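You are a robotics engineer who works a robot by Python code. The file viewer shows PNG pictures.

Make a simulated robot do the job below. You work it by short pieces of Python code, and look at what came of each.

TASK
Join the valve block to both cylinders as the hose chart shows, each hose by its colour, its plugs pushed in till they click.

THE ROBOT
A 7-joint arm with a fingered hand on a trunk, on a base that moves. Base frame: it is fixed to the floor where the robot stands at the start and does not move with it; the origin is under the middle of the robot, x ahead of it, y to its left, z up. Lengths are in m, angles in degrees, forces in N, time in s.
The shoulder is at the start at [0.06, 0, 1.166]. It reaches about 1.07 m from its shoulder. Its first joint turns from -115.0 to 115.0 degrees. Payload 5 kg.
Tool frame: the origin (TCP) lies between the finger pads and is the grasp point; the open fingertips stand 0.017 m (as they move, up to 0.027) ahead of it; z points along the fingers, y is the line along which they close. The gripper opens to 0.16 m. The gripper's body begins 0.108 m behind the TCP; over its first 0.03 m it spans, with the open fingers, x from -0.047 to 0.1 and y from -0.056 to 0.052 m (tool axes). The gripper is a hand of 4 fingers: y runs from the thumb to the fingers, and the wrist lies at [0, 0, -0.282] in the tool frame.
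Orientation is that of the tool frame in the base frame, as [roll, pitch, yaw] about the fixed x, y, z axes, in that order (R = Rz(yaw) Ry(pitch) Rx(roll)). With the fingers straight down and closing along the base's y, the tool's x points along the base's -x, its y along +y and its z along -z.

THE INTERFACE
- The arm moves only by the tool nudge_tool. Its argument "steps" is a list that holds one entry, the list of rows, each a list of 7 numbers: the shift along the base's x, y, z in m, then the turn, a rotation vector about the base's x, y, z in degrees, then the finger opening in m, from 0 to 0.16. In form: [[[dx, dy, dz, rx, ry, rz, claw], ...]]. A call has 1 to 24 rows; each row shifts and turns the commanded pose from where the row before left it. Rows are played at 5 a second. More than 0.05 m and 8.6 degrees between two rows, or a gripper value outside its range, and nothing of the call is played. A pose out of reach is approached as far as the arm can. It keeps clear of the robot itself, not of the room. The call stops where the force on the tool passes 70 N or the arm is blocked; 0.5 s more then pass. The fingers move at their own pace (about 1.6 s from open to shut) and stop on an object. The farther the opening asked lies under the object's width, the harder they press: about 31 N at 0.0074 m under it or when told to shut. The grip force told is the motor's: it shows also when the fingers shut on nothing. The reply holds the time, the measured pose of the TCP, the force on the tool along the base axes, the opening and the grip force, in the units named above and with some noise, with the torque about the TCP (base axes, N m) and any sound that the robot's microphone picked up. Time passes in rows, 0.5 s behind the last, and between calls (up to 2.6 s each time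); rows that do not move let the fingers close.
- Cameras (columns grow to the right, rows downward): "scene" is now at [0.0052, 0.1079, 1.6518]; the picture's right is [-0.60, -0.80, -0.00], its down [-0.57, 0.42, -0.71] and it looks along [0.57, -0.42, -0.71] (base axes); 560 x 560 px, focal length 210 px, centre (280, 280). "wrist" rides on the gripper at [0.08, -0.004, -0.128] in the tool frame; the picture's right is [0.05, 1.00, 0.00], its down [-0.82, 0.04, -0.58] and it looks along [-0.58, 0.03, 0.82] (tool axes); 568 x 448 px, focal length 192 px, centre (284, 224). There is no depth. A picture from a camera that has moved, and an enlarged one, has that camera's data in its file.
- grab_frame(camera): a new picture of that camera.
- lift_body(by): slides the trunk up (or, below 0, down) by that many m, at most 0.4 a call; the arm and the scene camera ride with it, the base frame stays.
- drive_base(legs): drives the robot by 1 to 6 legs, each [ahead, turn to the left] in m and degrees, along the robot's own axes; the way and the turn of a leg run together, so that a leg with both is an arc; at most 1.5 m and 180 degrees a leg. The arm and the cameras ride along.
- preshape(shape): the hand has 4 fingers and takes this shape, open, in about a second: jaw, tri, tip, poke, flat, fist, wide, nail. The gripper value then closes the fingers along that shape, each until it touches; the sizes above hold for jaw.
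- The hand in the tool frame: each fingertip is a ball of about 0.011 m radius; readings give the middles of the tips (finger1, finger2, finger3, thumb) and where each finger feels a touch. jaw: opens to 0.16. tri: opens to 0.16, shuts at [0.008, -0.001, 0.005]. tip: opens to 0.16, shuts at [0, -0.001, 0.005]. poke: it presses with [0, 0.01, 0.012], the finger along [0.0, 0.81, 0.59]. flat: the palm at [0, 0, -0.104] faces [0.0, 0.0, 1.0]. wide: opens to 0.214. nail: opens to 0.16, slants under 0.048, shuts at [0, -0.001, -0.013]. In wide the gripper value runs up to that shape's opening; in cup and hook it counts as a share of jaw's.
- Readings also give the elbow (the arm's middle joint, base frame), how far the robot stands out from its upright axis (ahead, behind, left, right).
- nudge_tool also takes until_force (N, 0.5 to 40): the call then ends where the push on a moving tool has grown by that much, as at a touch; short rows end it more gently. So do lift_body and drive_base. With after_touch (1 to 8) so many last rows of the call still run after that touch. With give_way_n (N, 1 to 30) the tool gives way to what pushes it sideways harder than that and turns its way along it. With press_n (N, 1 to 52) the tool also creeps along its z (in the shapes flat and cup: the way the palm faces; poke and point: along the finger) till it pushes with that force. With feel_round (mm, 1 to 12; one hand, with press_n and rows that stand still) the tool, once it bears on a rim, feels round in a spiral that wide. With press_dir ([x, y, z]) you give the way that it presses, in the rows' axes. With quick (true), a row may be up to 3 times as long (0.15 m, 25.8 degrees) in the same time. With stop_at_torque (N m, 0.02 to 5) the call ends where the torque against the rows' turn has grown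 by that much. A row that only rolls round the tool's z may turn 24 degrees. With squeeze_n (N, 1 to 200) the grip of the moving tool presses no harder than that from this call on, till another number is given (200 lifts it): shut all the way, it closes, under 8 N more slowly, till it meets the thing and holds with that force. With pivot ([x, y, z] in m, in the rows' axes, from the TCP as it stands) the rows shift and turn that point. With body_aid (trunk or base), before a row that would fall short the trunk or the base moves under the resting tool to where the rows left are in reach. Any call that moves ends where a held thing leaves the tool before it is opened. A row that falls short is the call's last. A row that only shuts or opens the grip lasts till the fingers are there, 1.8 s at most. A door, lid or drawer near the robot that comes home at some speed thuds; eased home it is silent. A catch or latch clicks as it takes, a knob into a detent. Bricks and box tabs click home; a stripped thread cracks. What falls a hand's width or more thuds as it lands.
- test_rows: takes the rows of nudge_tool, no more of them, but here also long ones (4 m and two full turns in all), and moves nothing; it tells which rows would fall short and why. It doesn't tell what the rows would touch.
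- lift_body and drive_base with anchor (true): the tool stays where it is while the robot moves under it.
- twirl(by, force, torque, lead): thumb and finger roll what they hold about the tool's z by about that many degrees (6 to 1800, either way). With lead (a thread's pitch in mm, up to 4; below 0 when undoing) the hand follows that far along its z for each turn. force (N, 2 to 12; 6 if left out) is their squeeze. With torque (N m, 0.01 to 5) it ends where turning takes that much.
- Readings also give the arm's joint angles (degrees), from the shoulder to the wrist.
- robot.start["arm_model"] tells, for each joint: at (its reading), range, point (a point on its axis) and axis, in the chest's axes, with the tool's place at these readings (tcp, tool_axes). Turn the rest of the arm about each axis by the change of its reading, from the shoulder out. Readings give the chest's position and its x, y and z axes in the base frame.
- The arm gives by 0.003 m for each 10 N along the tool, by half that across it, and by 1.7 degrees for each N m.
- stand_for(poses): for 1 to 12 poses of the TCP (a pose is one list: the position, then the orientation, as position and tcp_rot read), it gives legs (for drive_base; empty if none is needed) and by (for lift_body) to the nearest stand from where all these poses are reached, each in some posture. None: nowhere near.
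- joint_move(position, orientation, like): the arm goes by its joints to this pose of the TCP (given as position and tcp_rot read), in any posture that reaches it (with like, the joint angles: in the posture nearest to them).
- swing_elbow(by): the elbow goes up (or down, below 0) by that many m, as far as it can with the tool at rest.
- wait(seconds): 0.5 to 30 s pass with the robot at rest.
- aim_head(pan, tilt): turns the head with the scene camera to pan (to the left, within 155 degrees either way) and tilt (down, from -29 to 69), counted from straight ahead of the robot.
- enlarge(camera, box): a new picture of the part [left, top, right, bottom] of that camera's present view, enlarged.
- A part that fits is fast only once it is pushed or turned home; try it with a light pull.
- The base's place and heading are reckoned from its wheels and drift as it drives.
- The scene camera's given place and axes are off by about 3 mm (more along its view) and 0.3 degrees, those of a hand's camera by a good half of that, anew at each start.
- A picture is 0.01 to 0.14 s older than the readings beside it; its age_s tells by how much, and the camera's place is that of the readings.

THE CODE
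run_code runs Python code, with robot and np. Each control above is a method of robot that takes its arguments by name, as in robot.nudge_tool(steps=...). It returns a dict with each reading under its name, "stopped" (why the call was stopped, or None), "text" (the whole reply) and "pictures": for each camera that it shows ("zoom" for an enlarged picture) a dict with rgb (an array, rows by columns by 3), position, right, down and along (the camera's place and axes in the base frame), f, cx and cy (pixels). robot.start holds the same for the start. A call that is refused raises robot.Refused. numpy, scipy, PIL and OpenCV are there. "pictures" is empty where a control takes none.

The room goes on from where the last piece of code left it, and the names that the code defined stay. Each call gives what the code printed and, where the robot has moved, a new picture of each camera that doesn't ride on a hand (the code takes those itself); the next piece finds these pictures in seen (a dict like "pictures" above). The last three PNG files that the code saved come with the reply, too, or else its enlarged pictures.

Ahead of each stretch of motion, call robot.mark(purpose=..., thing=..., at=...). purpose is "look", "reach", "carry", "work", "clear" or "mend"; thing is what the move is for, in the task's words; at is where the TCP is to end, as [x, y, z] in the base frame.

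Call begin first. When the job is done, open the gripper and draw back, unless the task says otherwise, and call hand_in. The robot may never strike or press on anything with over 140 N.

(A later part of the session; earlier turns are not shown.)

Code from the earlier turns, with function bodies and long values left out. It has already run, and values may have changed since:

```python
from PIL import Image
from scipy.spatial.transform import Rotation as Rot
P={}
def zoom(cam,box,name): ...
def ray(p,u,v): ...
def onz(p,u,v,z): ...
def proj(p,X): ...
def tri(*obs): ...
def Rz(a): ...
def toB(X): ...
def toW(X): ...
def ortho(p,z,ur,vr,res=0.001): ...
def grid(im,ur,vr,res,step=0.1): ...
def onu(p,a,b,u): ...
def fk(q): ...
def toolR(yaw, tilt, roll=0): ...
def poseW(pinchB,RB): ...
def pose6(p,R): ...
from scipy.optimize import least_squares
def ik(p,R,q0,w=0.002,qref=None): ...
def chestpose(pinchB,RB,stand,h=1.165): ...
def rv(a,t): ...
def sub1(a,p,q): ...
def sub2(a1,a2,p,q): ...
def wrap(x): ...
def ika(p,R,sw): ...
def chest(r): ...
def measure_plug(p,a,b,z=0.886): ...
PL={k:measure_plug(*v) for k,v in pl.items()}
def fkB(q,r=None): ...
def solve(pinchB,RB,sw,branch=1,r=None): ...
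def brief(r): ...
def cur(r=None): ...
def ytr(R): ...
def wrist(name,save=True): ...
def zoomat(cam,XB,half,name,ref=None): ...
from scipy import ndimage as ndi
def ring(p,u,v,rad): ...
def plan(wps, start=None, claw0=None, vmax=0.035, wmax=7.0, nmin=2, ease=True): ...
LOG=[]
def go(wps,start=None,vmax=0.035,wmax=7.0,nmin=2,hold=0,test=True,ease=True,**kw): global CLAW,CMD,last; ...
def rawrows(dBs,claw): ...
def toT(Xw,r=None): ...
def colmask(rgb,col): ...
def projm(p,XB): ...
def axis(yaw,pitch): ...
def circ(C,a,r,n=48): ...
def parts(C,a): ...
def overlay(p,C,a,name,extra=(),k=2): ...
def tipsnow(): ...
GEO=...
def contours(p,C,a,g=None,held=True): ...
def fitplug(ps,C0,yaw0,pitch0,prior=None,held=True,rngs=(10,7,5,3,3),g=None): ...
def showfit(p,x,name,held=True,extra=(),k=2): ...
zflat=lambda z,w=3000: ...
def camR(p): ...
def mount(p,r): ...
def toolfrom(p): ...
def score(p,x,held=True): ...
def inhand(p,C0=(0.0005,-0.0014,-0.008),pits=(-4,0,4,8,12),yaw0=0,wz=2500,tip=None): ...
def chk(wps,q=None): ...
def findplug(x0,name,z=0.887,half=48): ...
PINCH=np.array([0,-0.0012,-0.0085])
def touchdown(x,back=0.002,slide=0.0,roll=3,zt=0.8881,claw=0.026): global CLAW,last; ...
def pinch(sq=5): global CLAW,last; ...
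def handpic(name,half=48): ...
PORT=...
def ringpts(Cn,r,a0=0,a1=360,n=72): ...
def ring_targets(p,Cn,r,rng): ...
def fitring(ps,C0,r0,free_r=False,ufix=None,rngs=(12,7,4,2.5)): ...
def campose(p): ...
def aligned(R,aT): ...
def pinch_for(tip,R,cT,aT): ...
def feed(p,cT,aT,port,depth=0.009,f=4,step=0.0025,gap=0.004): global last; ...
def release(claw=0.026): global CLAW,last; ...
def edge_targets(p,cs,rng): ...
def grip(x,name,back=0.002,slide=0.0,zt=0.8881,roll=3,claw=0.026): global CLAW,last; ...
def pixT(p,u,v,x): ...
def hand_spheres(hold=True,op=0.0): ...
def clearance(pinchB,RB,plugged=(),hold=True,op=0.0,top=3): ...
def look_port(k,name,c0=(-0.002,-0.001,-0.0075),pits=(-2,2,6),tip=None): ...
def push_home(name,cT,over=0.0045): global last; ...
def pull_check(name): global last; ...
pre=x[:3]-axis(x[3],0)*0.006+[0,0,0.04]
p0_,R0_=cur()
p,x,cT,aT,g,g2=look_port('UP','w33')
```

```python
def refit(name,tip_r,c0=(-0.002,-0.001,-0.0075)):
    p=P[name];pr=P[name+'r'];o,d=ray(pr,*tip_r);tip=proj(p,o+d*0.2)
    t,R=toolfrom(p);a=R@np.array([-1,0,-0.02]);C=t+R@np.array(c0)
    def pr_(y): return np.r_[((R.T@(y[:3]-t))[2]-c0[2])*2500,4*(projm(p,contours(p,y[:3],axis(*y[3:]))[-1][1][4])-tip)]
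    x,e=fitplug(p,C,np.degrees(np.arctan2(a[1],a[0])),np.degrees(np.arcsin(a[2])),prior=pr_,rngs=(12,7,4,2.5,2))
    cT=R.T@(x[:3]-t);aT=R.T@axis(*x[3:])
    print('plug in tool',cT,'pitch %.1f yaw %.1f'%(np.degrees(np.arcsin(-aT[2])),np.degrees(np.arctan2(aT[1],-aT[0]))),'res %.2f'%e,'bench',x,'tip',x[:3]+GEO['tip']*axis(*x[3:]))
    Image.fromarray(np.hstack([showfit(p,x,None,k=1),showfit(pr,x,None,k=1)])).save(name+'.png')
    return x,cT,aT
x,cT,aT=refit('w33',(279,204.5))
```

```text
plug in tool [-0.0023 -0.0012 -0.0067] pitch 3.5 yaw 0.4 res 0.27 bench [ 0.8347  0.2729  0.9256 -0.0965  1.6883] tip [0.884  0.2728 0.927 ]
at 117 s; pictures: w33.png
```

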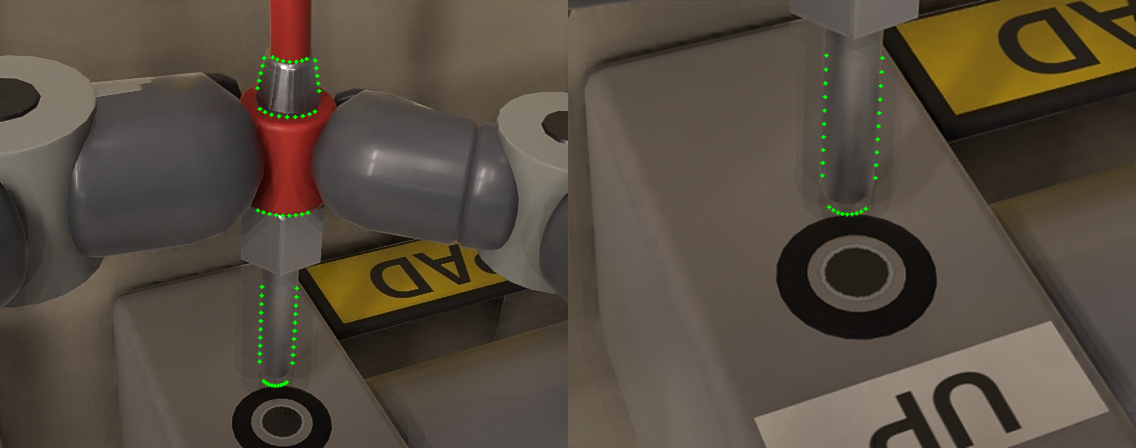

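```python
def refit(name,tip_r,c0=(-0.002,-0.001,-0.0075)):
    p=P[name];pr=P[name+'r'];t,R=toolfrom(p);a=R@np.array([-1,0,-0.02]);C=t+R@np.array(c0)
    x=np.r_[C,np.degrees(np.arctan2(a[1],a[0])),np.degrees(np.arcsin(a[2]))]
    for rng in (12,7,4,2.5,2):
        T_,N_,W_=edge_targets(p,contours(p,x[:3],axis(*x[3:]))[:-1],rng)
        def f(y):
            cs=contours(p,y[:3],axis(*y[3:]));uv=np.vstack([projm(p,X) for _,X in cs[:-1]])
            dt=projm(pr,cs[-1][1][4])-np.array(tip_r)
            return np.r_[((uv-T_)*N_).sum(1)*W_,((R.T@(y[:3]-t))[2]-c0[2])*2500,np.tile(dt*0.6,8)]
        r=least_squares(f,x,x_scale=[1e-3]*3+[1,1],loss='soft_l1',f_scale=0.7);x=r.x
    cT=R.T@(x[:3]-t);aT=R.T@axis(*x[3:])
    print('plug in tool',cT,'pitch %.1f yaw %.1f'%(np.degrees(np.arcsin(-aT[2])),np.degrees(np.arctan2(aT[1],-aT[0]))),'res %.2f'%np.median(np.abs(r.fun)),'bench',x,'tip',x[:3]+GEO['tip']*axis(*x[3:]))
    Image.fromarray(np.hstack([showfit(p,x,None,k=1),showfit(pr,x,None,k=1)])).save(name+'.png')
    return x,cT,aT
x,cT,aT=refit('w33',(279,204.5))
```

```text
plug in tool [-0.0015 -0.0012 -0.0074] pitch 1.5 yaw 0.4 res 0.15 bench [ 0.834   0.2725  0.9263  0.6845 -0.166 ] tip [0.8833 0.2731 0.9262]
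at 117 s; pictures: w33.png
```

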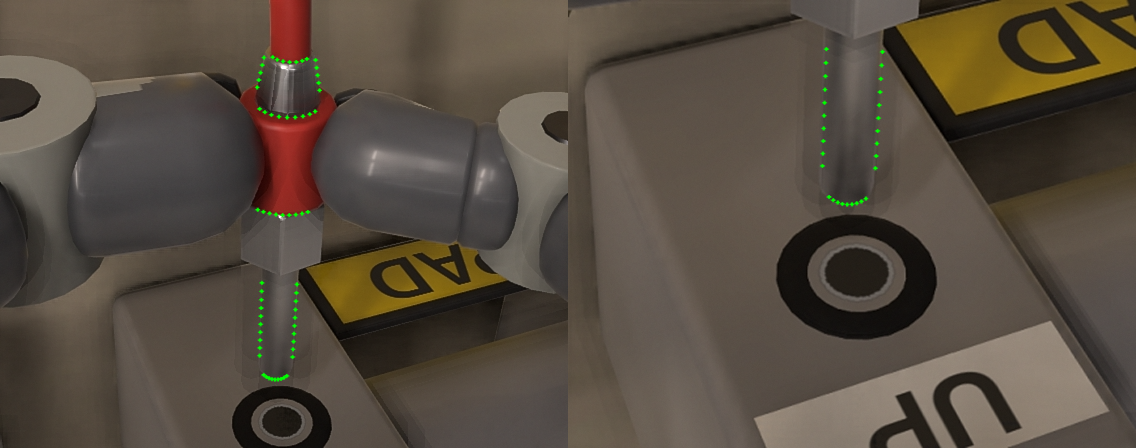

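```python
robot.mark(purpose='work',thing='red hose plug into PAD UP',at=[float(t) for t in toW([0.875,0.277,0.92])])
feed(p,cT,aT,g[:3],depth=0.0105)
p=handpic('w34',58);print(campose(p)[0],ytr(campose(p)[1]))
print(clearance(*campose(p),['DOWN','1']))
zoomat('scene',[0.86,0.30,0.94],30,'s34z')
```

```text
{'stopped': None, 'clock': 119.0, 'finger_gap': 0.0063, 'finger_force': 18.3, 'joint angles': [1.3, 56.7, 37.3, 75.7, -25.3, 57.7, -83.8]}
 pinchB [0.8534 0.2741 0.9285] F_B [-2.7 -1.5 -0.2] M_B [ 0.02 -0.03  0.02] ytr [-0.4 -2.  23.2]
  ['fingertips: [[0.0298, 0.0959, 0.0037], [-0.0004, 0.0122, -0.0125], [-0.0297, 0.0943, 0.0035], [-0.0002, -0.0171, -0.0141]]', 'touch: [-, [-0.0003, 0.0049, -0.0093], [-0.0403, 0.0939, -0.0011], [0.0004, -0.0093, -0.0098]]', "joints allow a turn about the tool's z of: [320.0, -100.0]"]
[0.8543 0.2731 0.929 ] [-0.2997 -1.8923 23.4369]
[(0.3, 'capDOWN', 'f3'), (5.7, 'plug1', 'tK1'), (8.3, 'barP', 'f3')]
at 119 s; pictures: scene, w34.png, s34z.png
```

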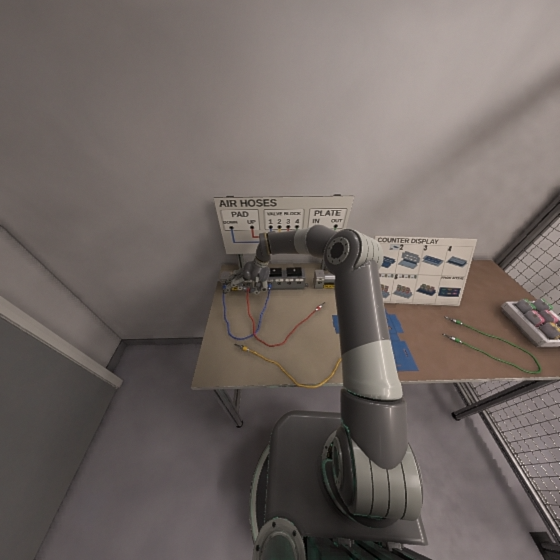

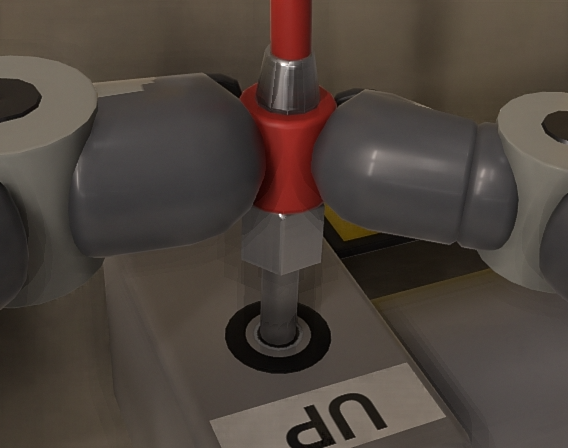

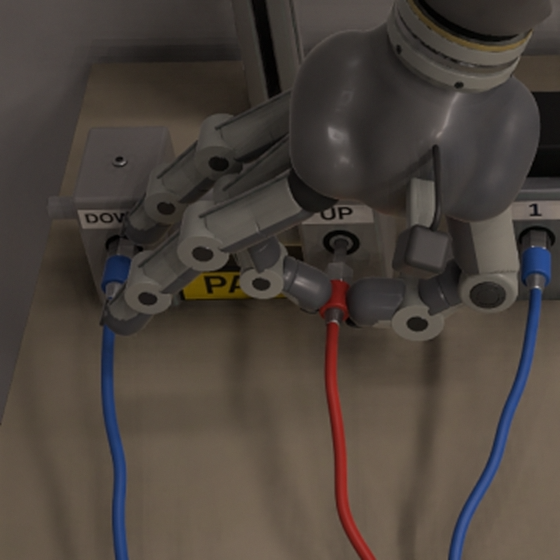

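```python
def pivot_rows(st,seq,piv=np.array([0,-0.0017,-0.0098])):
    pc,R=st;c=pc+R@(piv-PINCH);rows=[];prev=poseW(pc,R)
    for ti,ro,du in seq:
        Rn=toolR(0,ti,ro);pn=c+[du,0,0]-Rn@(piv-PINCH);q=poseW(pn,Rn)
        rows.append([float(t) for t in np.r_[q[0]-prev[0],np.degrees(Rot.from_matrix(q[1]@prev[1].T).as_rotvec()),0.0]]);prev=q
    return rows
rows=pivot_rows(campose(p),[(-2,24,-0.001),(-1.5,26,-0.0012),(3,27,-0.0012),(10,27,-0.0012),(17,27,-0.0008),(24,26.5,0),(28,26.5,0.001)])
print(robot.test_rows(steps=[rows])['text'][:60])
last=robot.nudge_tool(steps=[rows],squeeze_n=3);brief(last)
p=handpic('w35',58);print(campose(p)[0],ytr(campose(p)[1]))
print(clearance(*campose(p),['DOWN','1']))
zoomat('scene',[0.86,0.30,0.94],30,'s35z')
```

```text
every row is in reach
fingertips at the last pose, as now be
{'stopped': None, 'clock': 120.8, 'finger_gap': 0.0078, 'finger_force': 2.9, 'joint angles': [-6.5, 41.4, 23.1, 105.4, -14.9, 0.5, -53.5]}
 pinchB [0.8555 0.2737 0.9303] F_B [-2.2 -1.   0.6] M_B [-0.02  0.   -0.01] ytr [-0.3 28.1 26.5]
  ['fingertips: [[0.03, 0.1087, -0.0027], [-0.0001, 0.0131, -0.0114], [-0.0304, 0.1076, -0.0018], [-0.0001, -0.0181, -0.0142]]', 'touch: [-, [0.0005, 0.005, -0.006], -, [-0.0005, -0.0094, -0.0058]]', "joints allow a turn about the tool's z of: [360.0, -180.0]"]
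[0.8546 0.2727 0.9287] [-0.2503 28.083  26.6269]
[(6.6, 'plug1', 'tK1'), (6.7, 'capDOWN', 'f3'), (13.5, 'plugDOWN', 'f1')]
at 121 s; pictures: scene, w35.png, s35z.png
```

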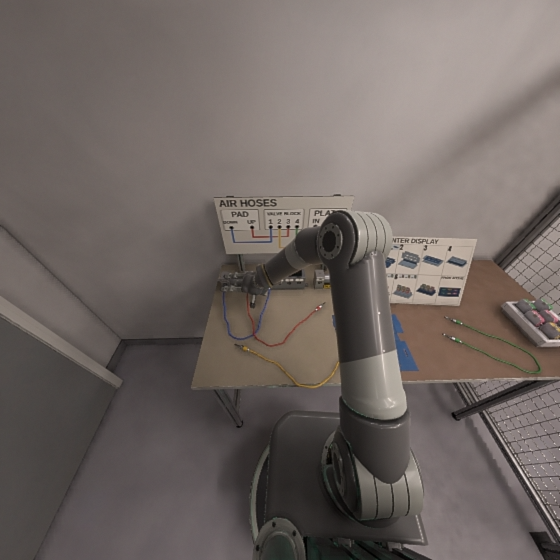

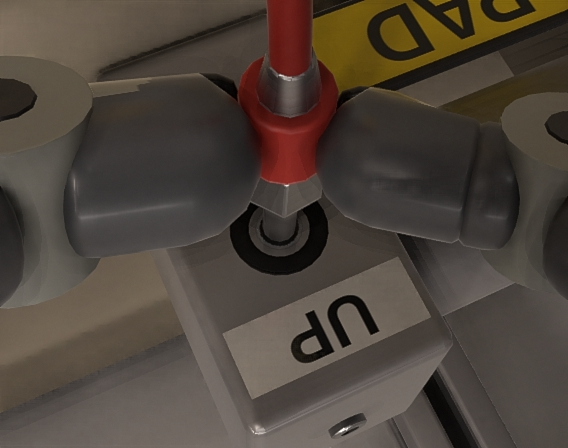

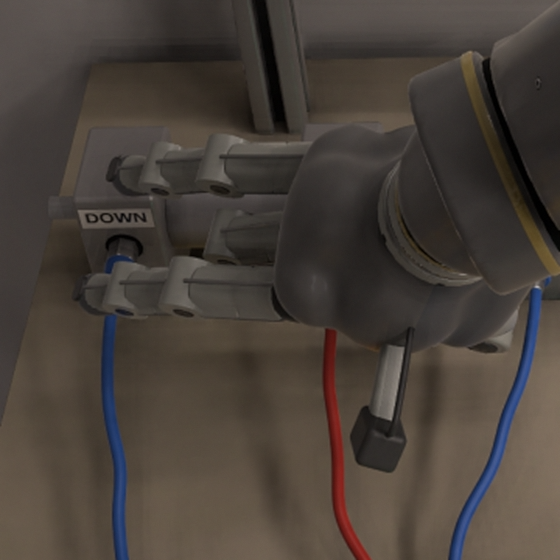

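```python
def fit_in_port(p,port,s0):
    def pose(y): a=axis(y[1],y[2]);return port-a*y[0],a
    y=np.array([s0,0,0.])
    for rng in (14,9,5,3):
        cs=[c for c in contours(p,*pose(y)) if c[0] in('cone','front','junction','tailend')];T_,N_,W_=edge_targets(p,cs,rng)
        f=lambda y:((np.vstack([projm(p,X) for n,X in contours(p,*pose(y)) if n in('cone','front','junction','tailend')])-T_)*N_).sum(1)*W_
        r=least_squares(f,y,x_scale=[1e-3,1,1],loss='soft_l1',f_scale=0.7);y=r.x
    C,a=pose(y);t,R=toolfrom(p);print('sleeve to face %.4f yaw %.1f pitch %.1f'%tuple(y),'res %.2f'%np.median(np.abs(r.fun)),'in tool',R.T@(C-t));return np.r_[C,y[1:]]
gg,e=fitring([p],g[:3],0.00948,False,0.895);print(gg,e)
x=fit_in_port(p,gg[:3],0.039);showfit(p,x,'ov1',extra=[ringpts(gg[:3],gg[3])])
print(robot.test_rows(steps=[rawrows([[0.003,0,0]]*9,0.0)])['text'][:200])
```

```text
[0.895  0.2736 0.9265 0.0095] 0.12887257323456813
sleeve to face 0.0403 yaw -1.2 pitch 2.0 res 0.31 in tool [ 0.0019 -0.0012 -0.0049]
every row is in reach
fingertips at the last pose, as now bent (base frame): [[0.94, 0.045, 0.962], [0.925, -0.052, 0.939], [0.984, 0.014, 0.986], [0.914, -0.078, 0.927]]
at 121 s; pictures: scene, ov1.png
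```

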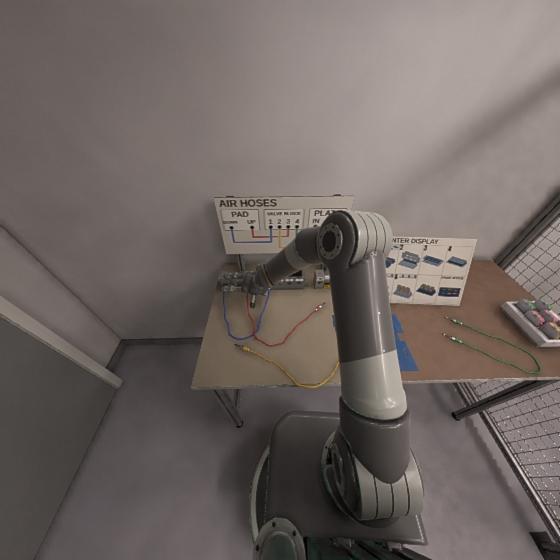

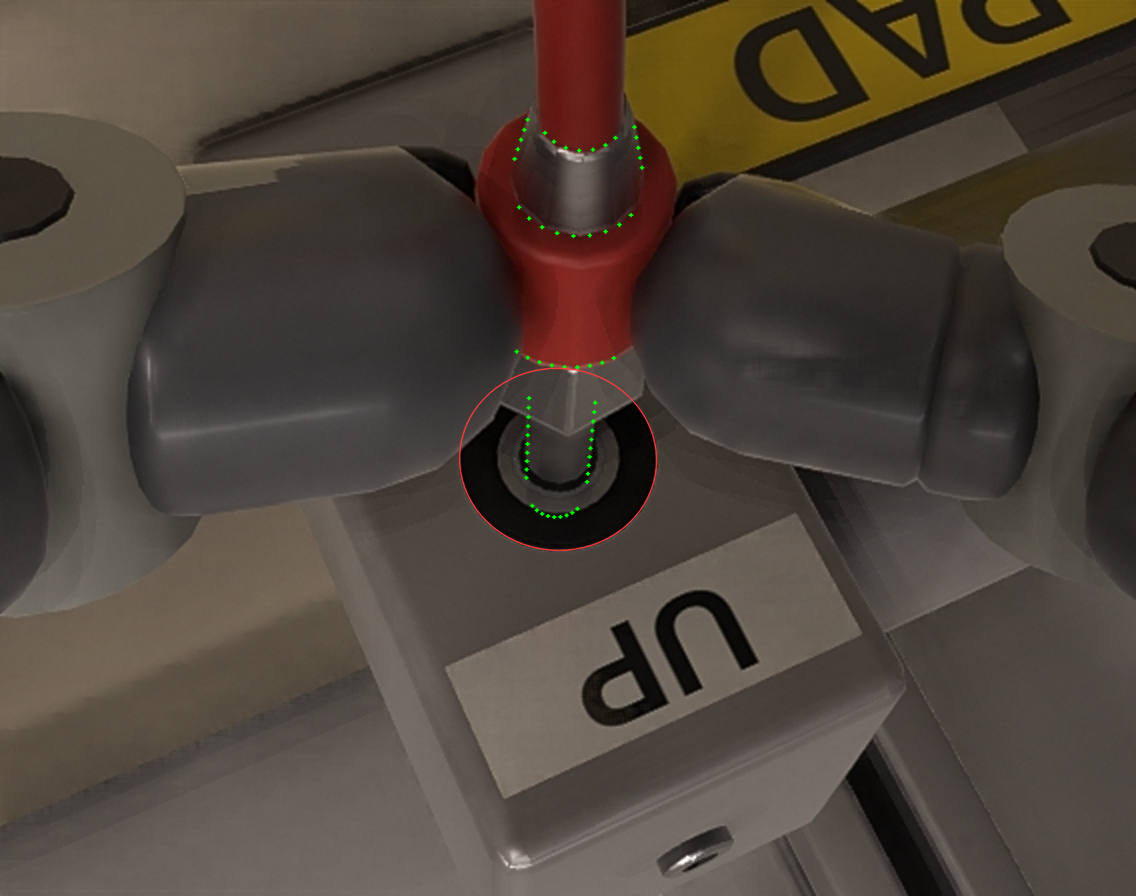

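```python
def push_rows(rem,first=(0,0,0)):
    n1=int((rem-0.011)//0.003);n2=int(np.ceil((rem-n1*0.003)/0.002))
    return rawrows([list(first)]+[[0.003,0,0]]*n1+[[(rem-n1*0.003)/n2,0,0]]*n2,0.0)
last=robot.nudge_tool(steps=[push_rows(0.0265,(0,-0.0007,0.001))],until_force=22,squeeze_n=17);LOG.append(last);brief(last)
if 'snap' in last['text']: pull_check('w36')
else: handpic('w36',58)
```

```text
{'stopped': None, 'clock': 123.6, 'finger_gap': 0.0064, 'finger_force': 17.0, 'joint angles': [-5.3, 43.8, 24.3, 100.6, -16.6, 4.1, -55.3]}
 pinchB [0.8798 0.2727 0.9326] F_B [-9.6 -0.1  2.2] M_B [-0.02  0.02 -0.03] ytr [-0.4 28.1 26.3]
  ['fingertips: [[0.0299, 0.095, 0.004], [-0.0001, 0.0131, -0.0114], [-0.0299, 0.0951, 0.0046], [-0.0001, -0.0181, -0.0142]]', 'touch: [-, [-0.0007, 0.005, -0.0031], -, [-0.0016, -0.0092, -0.0034]]', "joints allow a turn about the tool's z of: [320.0, -160.0]"]
at 124 s; pictures: scene, w36.png
```

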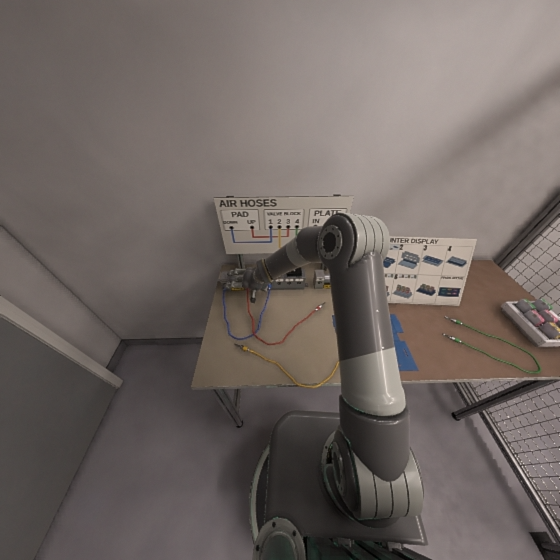

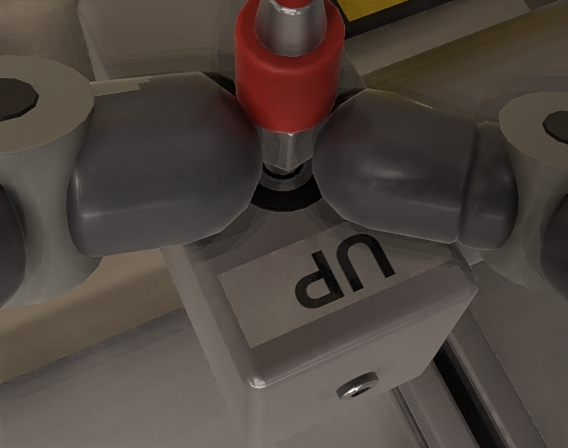

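```python
w=wrist('w36f',False);p=zoomat('wrist',[0.865,0.2736,0.9265],56,'w36',w)
gg,e=fitring([p],gg[:3],0.00948,False,0.895);print(gg,e,campose(p)[0])
for s0 in (0.022,0.027,0.032):
    x=fit_in_port(p,np.array([0.895,0.2736,0.9265]),s0)
showfit(p,x,'ov1',extra=[ringpts([0.895,0.2736,0.9265],0.0095)])
zoomat('scene',[0.86,0.29,0.93],22,'s36z')
```

```text
[0.895  0.2733 0.9286 0.0095] 0.08346342366769555 [0.88   0.2716 0.9325]
sleeve to face 0.0389 yaw 4.1 pitch -9.4 res 0.45 in tool [ 0.0203 -0.0019 -0.02  ]
sleeve to face 0.0257 yaw -2.1 pitch 1.9 res 0.29 in tool [ 0.013  -0.0017 -0.0069]
sleeve to face 0.0256 yaw -2.2 pitch 2.0 res 0.39 in tool [ 0.0129 -0.0017 -0.0069]
at 124 s; pictures: w36.png, ov1.png, s36z.png
```

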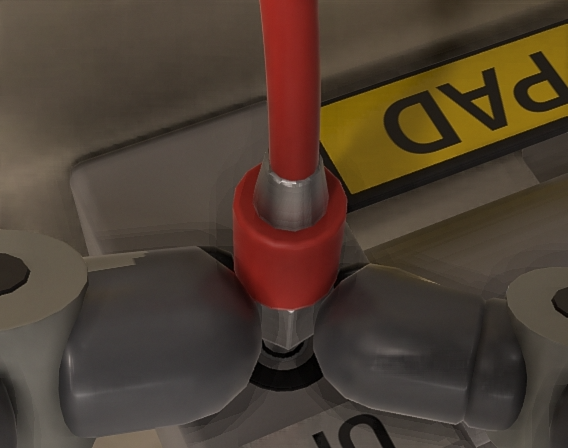

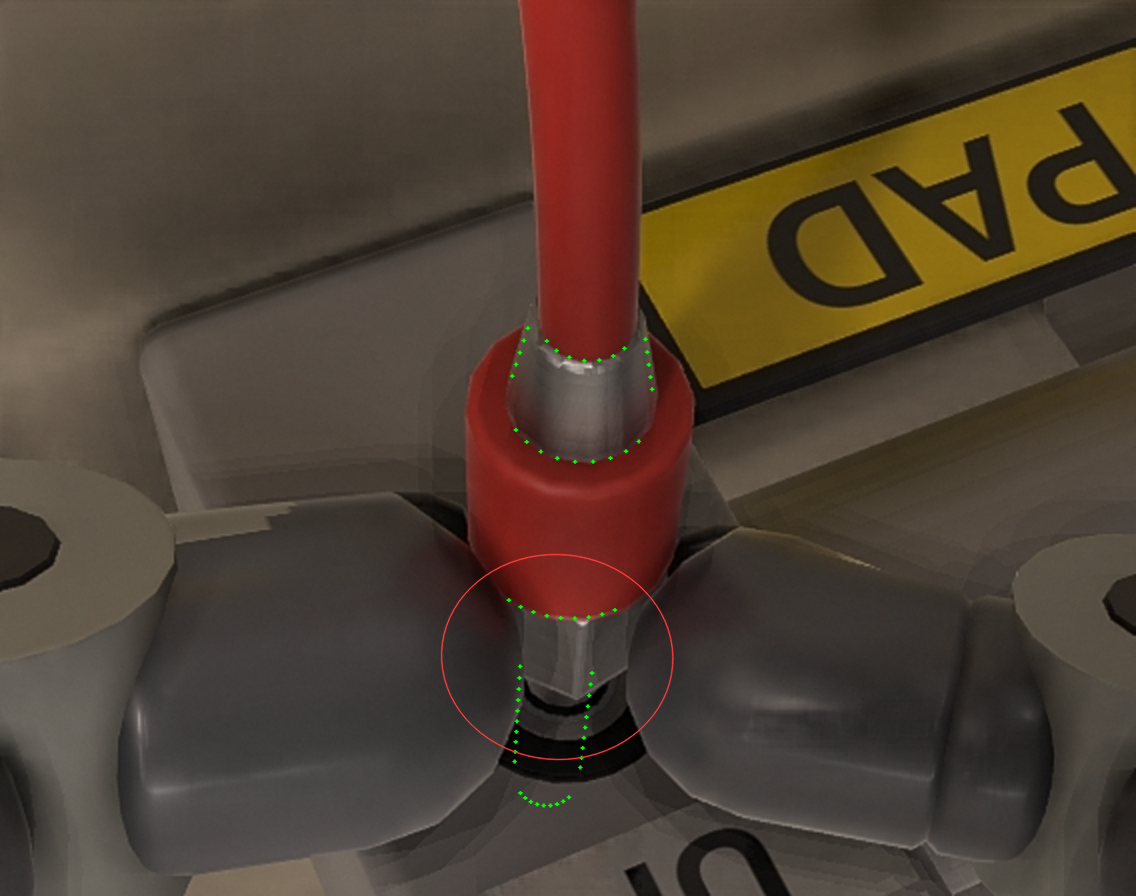

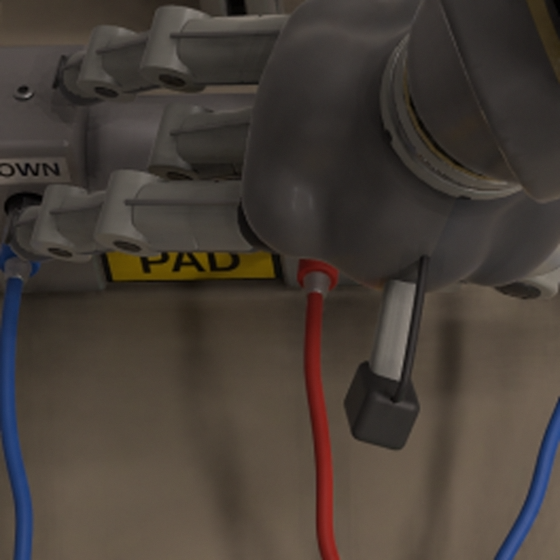

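```python
BALL=np.array([0,-0.002,-0.0128])
def pinch_ball(c,R): return np.array(c)-R@(BALL-PINCH)
for ti in (24,28,32,36):
    for ro in (24,27,30):
        R=toolR(0,ti,ro);print(ti,ro,clearance(pinch_ball([0.875,0.2736,0.9275],R),R,['DOWN','1']),clearance(pinch_ball([0.868,0.2736,0.9275],R),R,['DOWN','1'],hold=False,op=0.005,top=1))
pc,R=campose(P['w36f']);print('ball now',pc+R@(BALL-PINCH))
```

```text
24 24 [(-6.4, 'capDOWN', 'f3'), (4.2, 'plugDOWN', 'f1'), (5.3, 'barP', 'f3')] [(2.9, 'plug1', 'tK1')]
24 27 [(-1.7, 'capDOWN', 'f3'), (2.4, 'plug1', 'tK1'), (8.5, 'capUP', 't')] [(-0.1, 'plug1', 'tK1')]
24 30 [(1.1, 'plug1', 'tK1'), (3.0, 'capDOWN', 'f3'), (8.5, 'capUP', 't')] [(-0.9, 'plug1', 'tK1')]
28 24 [(-4.2, 'capDOWN', 'f3'), (2.4, 'plugDOWN', 'f1'), (5.5, 'plug1', 'tK1')] [(3.3, 'plug1', 'tK1')]
28 27 [(0.4, 'capDOWN', 'f3'), (2.4, 'plug1', 'tK1'), (7.3, 'plugDOWN', 'f1')] [(1.5, 'plug1', 'tK1')]
28 30 [(1.2, 'plug1', 'tK1'), (5.2, 'capDOWN', 'f3'), (8.6, 'capUP', 't')] [(0.9, 'plug1', 'tK1')]
32 24 [(-2.1, 'capDOWN', 'f3'), (0.8, 'plugDOWN', 'f1'), (5.5, 'plug1', 'tK1')] [(4.4, 'plug1', 'tK1')]
32 27 [(2.6, 'capDOWN', 'f3'), (2.6, 'plug1', 'tK1'), (5.2, 'plugDOWN', 'f1')] [(2.2, 'plug1', 'tK1')]
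32 30 [(1.7, 'plug1', 'tK1'), (7.5, 'capDOWN', 'f3'), (8.6, 'capUP', 't')] [(1.9, 'plug1', 'tK1')]
36 24 [(-1.1, 'plugDOWN', 'f1'), (0.1, 'capDOWN', 'f3'), (6.1, 'plug1', 'tK1')] [(5.7, 'plug1', 'tK1')]
36 27 [(3.4, 'plugDOWN', 'f1'), (3.7, 'plug1', 'tK1'), (4.9, 'capDOWN', 'f3')] [(3.3, 'plug1', 'tK1')]
36 30 [(3.2, 'plug1', 'tK1'), (8.2, 'plugDOWN', 'f1'), (8.7, 'capUP', 't')] [(2.9, 'plug1', 'tK1')]
ball now [0.878  0.2692 0.9356]
at 124 s; pictures: none, as the robot has not moved
```

```python
robot.mark(purpose='mend',thing='red hose plug into PAD UP',at=[float(t) for t in toW([0.878,0.277,0.918])])
R1=toolR(0,32,28.5);tg=pinch_ball([0.8685,0.2738,0.9272],R1)
rows=rawrows([[-0.004,0,0.0005]],0.0)+rawrows([[0,0,0]],0.022)
CLAW=0.022
rows+=plan([(tg,R1,0.022)],start=(pc,R),vmax=0.005,nmin=3,ease=False)
last=robot.nudge_tool(steps=[rows]);brief(last)
p=handpic('w37',58);pc,R=campose(p);print('ball',pc+R@(BALL-PINCH),ytr(R))
gg,e=fitring([p],[0.895,0.2736,0.927],0.00948,False,0.895);print(gg,e)
x=fit_in_port(p,gg[:3],0.0256);showfit(p,x,'w37',extra=[ringpts(gg[:3],gg[3])])
```

```text
{'stopped': None, 'clock': 125.9, 'finger_gap': 0.0225, 'finger_force': 0.1, 'joint angles': [-8.7, 42.9, 20.3, 105.3, -12.4, -6.6, -51.1]}
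 pinchB [0.8704 0.2764 0.9232] F_B [ 0.1 -0.8 -0.7] M_B [-0.01 -0.04  0.02] ytr [-0.1 31.8 28.5]
  ['fingertips: [[0.0298, 0.1243, -0.0144], [0.0007, 0.0227, -0.0119], [-0.0304, 0.125, -0.0155], [0.0005, -0.0235, -0.0146]]', "joints allow a turn about the tool's z of: [330.0, -270.0]"]
ball [0.8682 0.2737 0.9254] [-0.0141 31.9049 28.6196]
[0.895  0.2739 0.9269 0.0095] 0.12777481627132053
sleeve to face 0.0297 yaw -0.4 pitch 0.9 res 0.47 in tool [ 0.0021 -0.0011 -0.0149]
at 126 s; pictures: scene, w37.png
```

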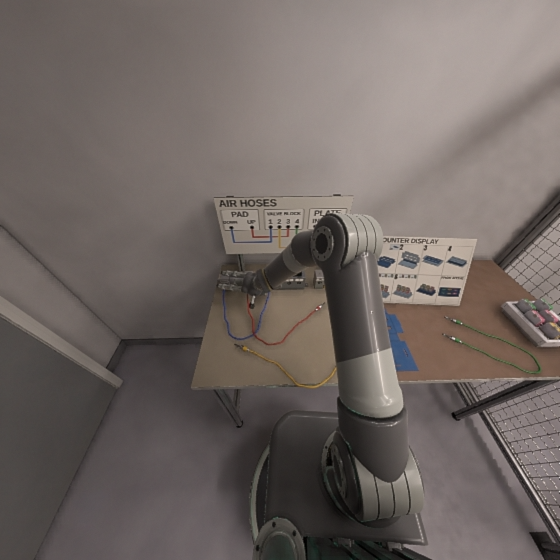

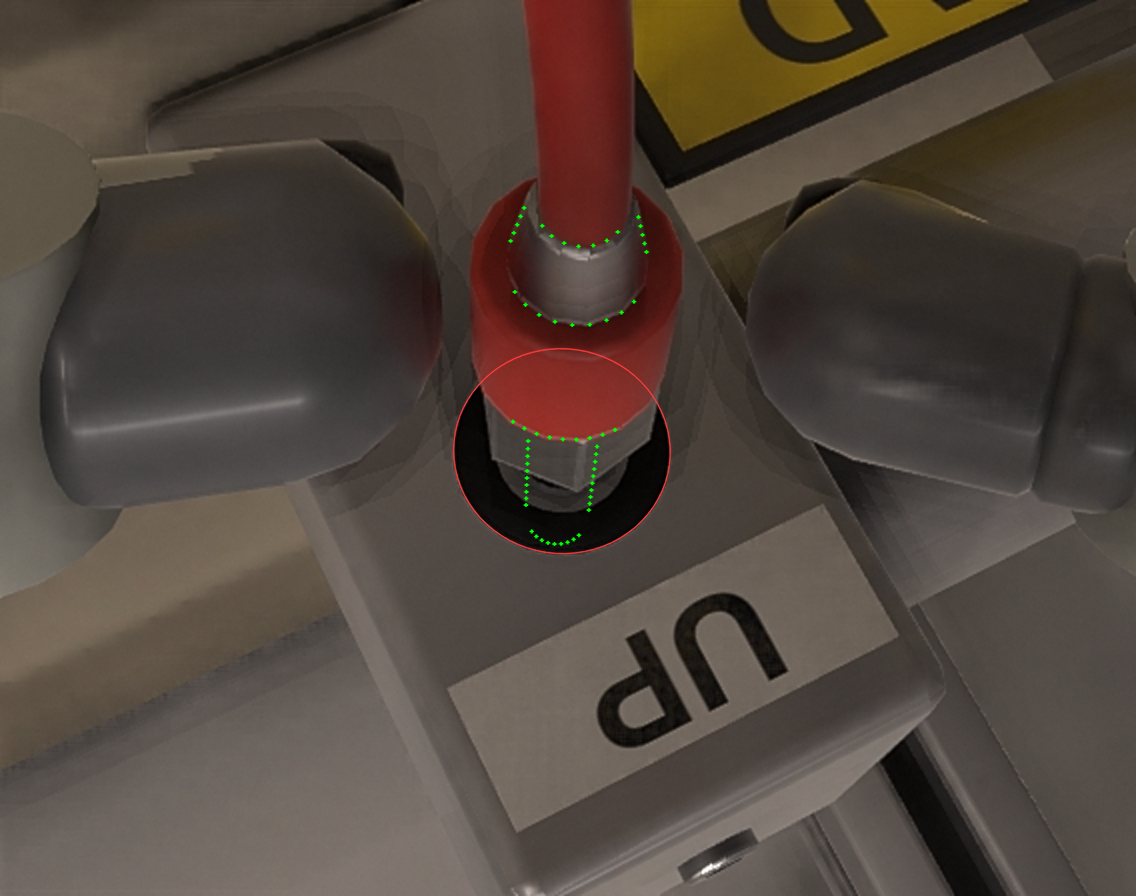

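```python
rows=rawrows([[-0.004,-0.0005,0.0004]],0.022)+rawrows([[0,0,0]],0.0)+rawrows([[0,0,0]],0.0)
last=robot.nudge_tool(steps=[rows],squeeze_n=18);CLAW=0.0;brief(last)
p=handpic('w38',58);pc,R=campose(p);print('ball',pc+R@(BALL-PINCH))
gg,e=fitring([p],gg[:3],0.00948,False,0.895);x=fit_in_port(p,gg[:3],0.029)
robot.mark(purpose='work',thing='red hose plug into PAD UP',at=[float(t) for t in toW([0.878,0.277,0.918])])
last=robot.nudge_tool(steps=[rawrows([[0.002,0,0]]*8,0.0)],until_force=22);LOG.append(last);brief(last)
if 'snap' in last['text']: pull_check('w39')
else: handpic('w39',58)
```

```text
{'stopped': None, 'clock': 127.4, 'finger_gap': 0.0105, 'finger_force': 18.0, 'joint angles': [-8.9, 42.5, 20.1, 106.0, -12.2, -7.1, -50.9]}
 pinchB [0.8669 0.2761 0.9231] F_B [1.8 1.4 0.7] M_B [-0.04 -0.01 -0.01] ytr [ 0.1 32.  28.3]
  ['mean force: [0.97, 0.48, 0.17]', 'fingertips: [[0.0302, 0.1148, -0.0072], [0.0002, 0.0134, -0.0136], [-0.0297, 0.1164, -0.0069], [0.0004, -0.0189, -0.0153]]', 'touch: [-, [-0.0012, 0.006, -0.0146], -, [-0.0006, -0.0091, -0.0154]]', "joints allow a turn about the tool's z of: [330.0, -270.0]"]
ball [0.8643 0.2737 0.925 ]
sleeve to face 0.0293 yaw 0.6 pitch 0.6 res 0.48 in tool [-0.0023 -0.0012 -0.014 ]
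{'stopped': None, 'clock': 129.3, 'finger_gap': 0.0099, 'finger_force': 17.5, 'joint angles': [-8.4, 43.8, 20.6, 103.7, -13.2, -5.5, -51.4]}
 pinchB [0.8771 0.2778 0.9239] F_B [-10.8  -0.6   0.6] M_B [ 0.   -0.12 -0.1 ] ytr [-0.3 31.7 28.4]
  ['fingertips: [[0.0297, 0.1015, 0.0032], [0.0002, 0.0134, -0.0136], [-0.0298, 0.0994, 0.0015], [0.0004, -0.0189, -0.0153]]', 'touch: [-, [-0.0011, 0.0062, -0.0142], -, [-0.0007, -0.0097, -0.015]]', "joints allow a turn about the tool's z of: [330.0, -270.0]", 'heard: snap']
{'stopped': None, 'clock': 130.4, 'finger_gap': 0.0088, 'finger_force': 17.9, 'joint angles': [-8.6, 43.4, 20.4, 104.4, -12.9, -6.2, -51.1]}
 pinchB [0.876  0.2768 0.9228] F_B [ 5.1 -0.2  0.1] M_B [0.01 0.05 0.  ] ytr [ 0.1 31.9 28.5]
  ['mean force: [4.33, -1.65, 0.43]', 'fingertips: [[0.0297, 0.1015, 0.0032], [0.0003, 0.0131, -0.0118], [-0.0298, 0.0994, 0.0015], [-0.0001, -0.0185, -0.0139]]', 'touch: [-, [-0.0001, 0.006, -0.0134], -, [0.0005, -0.0094, -0.0141]]', "joints allow a turn about the tool's z of: [330.0, -270.0]"]
[0.8748 0.2768 0.9235]
at 130 s; pictures: scene, w38.png, w39.png
```

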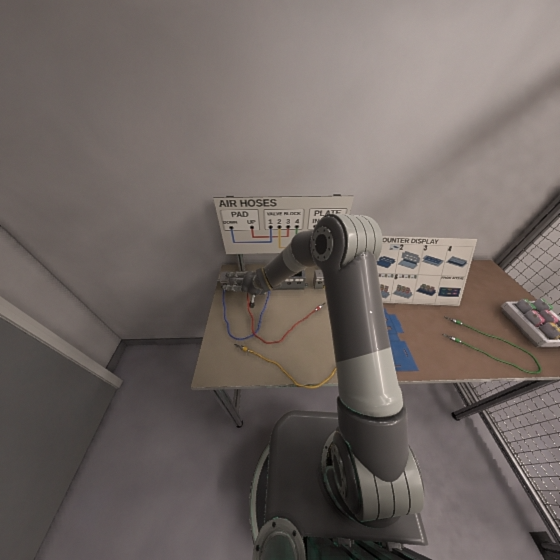

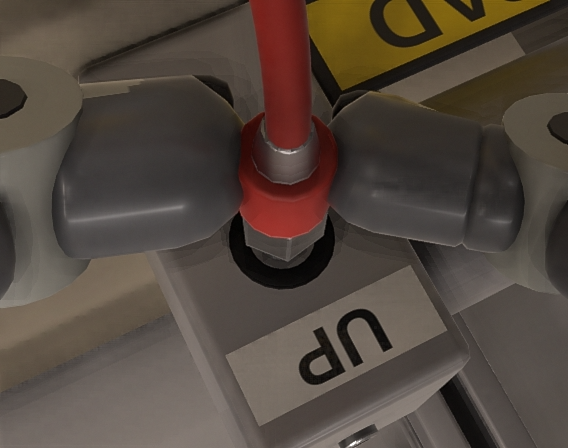

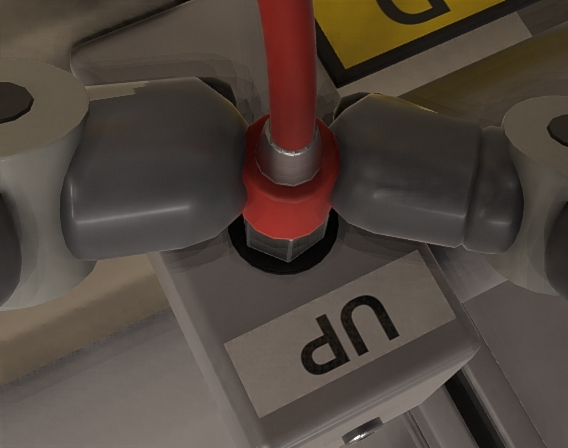

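```python
sv=robot.grab_frame(camera='scene')['pictures']['scene']
ps=zoomat('scene',[0.60,0.27,0.887],24,'s39y',sv)
def sceneplug(p,x0,col,z=0.887):
    m=ndi.binary_opening(colmask(p['rgb'],col),np.ones((25,25)));lab,n=ndi.label(m);c0=projm(p,np.array(x0[:3]))
    cs=[np.array(ndi.center_of_mass(lab==i+1))[::-1]+.5 for i in range(n)];c=min(cs,key=lambda c:np.linalg.norm(c-c0));A=toB(onz(p,*c,z));best=None
    for dy in(-20,-10,0,10,20):
        x,e=fitplug(p,A,x0[3]+dy,0,held=False,prior=lambda y:np.array([(y[2]-z)*2e4,y[4]*2]),rngs=(10,6,4,3));sc=score(p,x,False)
        if best is None or sc>best[0]: best=(sc,x)
    print('scene plug',best[1],'score %.2f'%best[0]);return best[1]
x=sceneplug(ps,(0.585,0.28,0.887,57),'y');showfit(ps,x,'s39y',False,k=1);PL['yL']=x
chk([(x[:3]+[0,0,0.04],toolR(x[3],0,3),0)],q=solve(x[:3],toolR(x[3],0,3),15))
```

```text
scene plug [ 0.5885  0.2681  0.887  65.8418  1.1426] score 0.92
[ -22.   28.   23.  118.  -25.   44. -119.] 0.0 elbow [0.43 0.06 1.49] wrist [0.6  0.26 1.2 ] head dist 0.291
at 130 s; pictures: s39y.png
```

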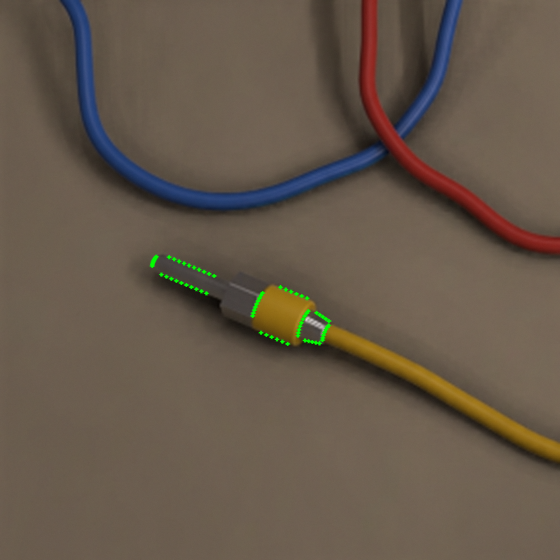

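```python
robot.mark(purpose='clear',thing='red hose plug in PAD UP',at=[float(t) for t in toW([0.84,0.265,0.965])])
release(0.022)
robot.mark(purpose='reach',thing='yellow hose plug',at=[float(t) for t in toW(x[:3]-[0,0,0.008])])
p0_,R0_=cur();pre=x[:3]-axis(x[3],0)*0.006+[-0.002,0,0.04]
go([(p0_+[-0.018,-0.005,0.013],R0_,0.022),(p0_+[-0.04,-0.01,0.05],toolR(0,20,22),0.024),((0.73,0.255,0.995),toolR(22,4,8),0.026),((0.62,0.26,0.965),toolR(56,0,3),0.026),(pre,toolR(x[3],0,3),0.026)],vmax=0.03,wmax=7.5)
x=findplug(PL['yL'],'w40p')
```

```text
{'stopped': None, 'clock': 131.3, 'finger_gap': 0.0179, 'finger_force': 0.0, 'joint angles': [-8.6, 43.4, 20.4, 104.4, -12.9, -6.1, -51.1]}
 pinchB [0.8756 0.2778 0.9231] F_B [-0.3  0.8  0.6] M_B [0.   0.02 0.  ] ytr [-0.1 31.8 28.4]
  ['fingertips: [[0.0301, 0.105, 0.0007], [0.0, 0.0195, -0.0123], [-0.0302, 0.1038, 0.0001], [0.0005, -0.0244, -0.0145]]', "joints allow a turn about the tool's z of: [330.0, -270.0]"]
15 rows
{'stopped': None, 'clock': 134.8, 'finger_gap': 0.0248, 'finger_force': 0.1, 'joint angles': [-4.4, 32.9, 43.4, 119.6, -43.0, 47.4, -105.3]}
 pinchB [0.5816 0.2613 0.9262] F_B [0.4 1.  0.3] M_B [0.01 0.   0.01] ytr [65.7  0.1  2.8]
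  ['fingertips: [[0.0307, 0.1247, -0.0153], [-0.0001, 0.0248, -0.0118], [-0.03, 0.1251, -0.0152], [-0.0004, -0.0247, -0.0137]]', "joints allow a turn about the tool's z of: [360.0, -80.0]"]
plug [ 0.5863  0.2649  0.8869 65.4081  0.606 ] score 0.86 res 0.40
at 135 s; pictures: scene, w40p.png
```

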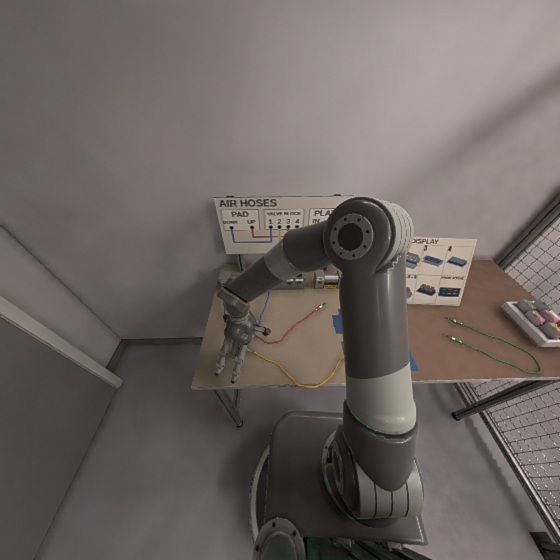

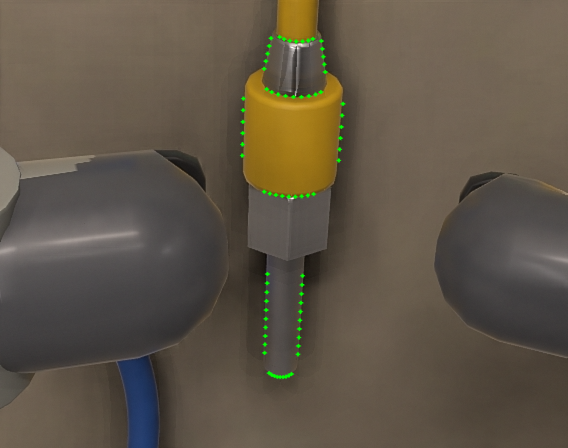

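```python
grip(x,'w41z',back=0.0035)
robot.mark(purpose='carry',thing='yellow hose plug to valve port 2',at=[float(t) for t in toW([0.872,0.131,0.921])])
p0_,R0_=cur()
go([(p0_+[0.002,-0.002,0.025],R0_,0),((0.64,0.22,0.985),toolR(48,0,10),0),((0.74,0.15,0.99),toolR(18,0,26),0),((0.805,0.128,0.95),toolR(3,-1,36),0),((0.831,0.1265,0.929),toolR(0,-2,37),0)],vmax=0.028,squeeze_n=18)
p,x,cT,aT,g,g2=look_port('2','w42')
zoomat('scene',[0.68,0.05,0.89],100,'s42z')
```

```text
{'stopped': "stopped in row 13: the force on the tool changed by as much as was asked; the commanded pose now lies on the row's line, as far along as the tool got", 'clock': 138.3, 'finger_gap': 0.0256, 'finger_force': 0.0, 'joint angles': [-7.5, 37.4, 39.4, 119.1, -46.2, 43.0, -101.1]}
 pinchB [0.5875 0.2623 0.8891] F_B [-0.8 -0.7  2.8] M_B [-0.03 -0.1  -0.04] ytr [65.7  0.1  2.6]
  ['fingertips: [[0.0307, 0.1247, -0.0153], [-0.0001, 0.0248, -0.0118], [-0.03, 0.1251, -0.0152], [-0.0004, -0.0247, -0.0137]]', 'touch: [-, -, -, [0.0005, -0.0258, -0.0017]]', "joints allow a turn about the tool's z of: [360.0, -80.0]", "stopped in row 13: the force on the tool changed by as much as was asked; the commanded pose now lies on the row's line, as far along as the tool got"]
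before pinch [-0.0047  0.0013 -0.0073] [65.3797  0.8482] 0.29702154454446156
{'stopped': None, 'clock': 139.6, 'finger_gap': 0.0105, 'finger_force': 4.9, 'joint angles': [-7.4, 37.6, 39.6, 119.0, -46.0, 43.4, -101.5]}
 pinchB [0.5859 0.2641 0.888 ] F_B [-0.2 -0.3  1.3] M_B [-0.01  0.01 -0.02] ytr [65.7 -0.1  3.1]
  ['mean force: [0.18, -0.17, 1.68]', 'fingertips: [[0.0298, 0.1182, -0.0095], [-0.0002, 0.0132, -0.0118], [-0.0306, 0.1191, -0.01], [0.001, -0.0182, -0.0149]]', 'touch: [-, [0.0, 0.0051, -0.0114], -, [-0.0005, -0.0116, -0.0092]]', "joints allow a turn about the tool's z of: [360.0, -80.0]"]
15 rows
{'stopped': None, 'clock': 143.1, 'finger_gap': 0.0071, 'finger_force': 18.5, 'joint angles': [25.5, 56.3, 42.5, 88.0, -11.3, 56.0, -110.0]}
 pinchB [0.8311 0.126  0.928 ] F_B [ 0.1 -0.4  0.2] M_B [-0.   -0.02  0.01] ytr [-0.  -1.9 37. ]
  ['fingertips: [[0.0305, 0.0934, 0.0039], [0.0005, 0.0112, -0.0124], [-0.0294, 0.1004, 0.0025], [0.0, -0.018, -0.0144]]', 'touch: [-, [-0.0004, 0.005, -0.011], -, [0.0001, -0.009, -0.0101]]', "joints allow a turn about the tool's z of: [360.0, -90.0]"]
plug in tool [-0.0044 -0.0014 -0.0078] pitch 1.4 yaw 0.1 res 0.26 score 0.84 
  bench [ 0.834   0.1263  0.9261  0.3972 -0.3334] tip [0.8833 0.1267 0.9258]
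ring u fixed [0.895  0.1288 0.9269] r 0.00952 res 0.14 | r fixed [0.8945 0.1285 0.9272]
at 143 s; pictures: scene, w42r.png, w42.png, s42z.png
```

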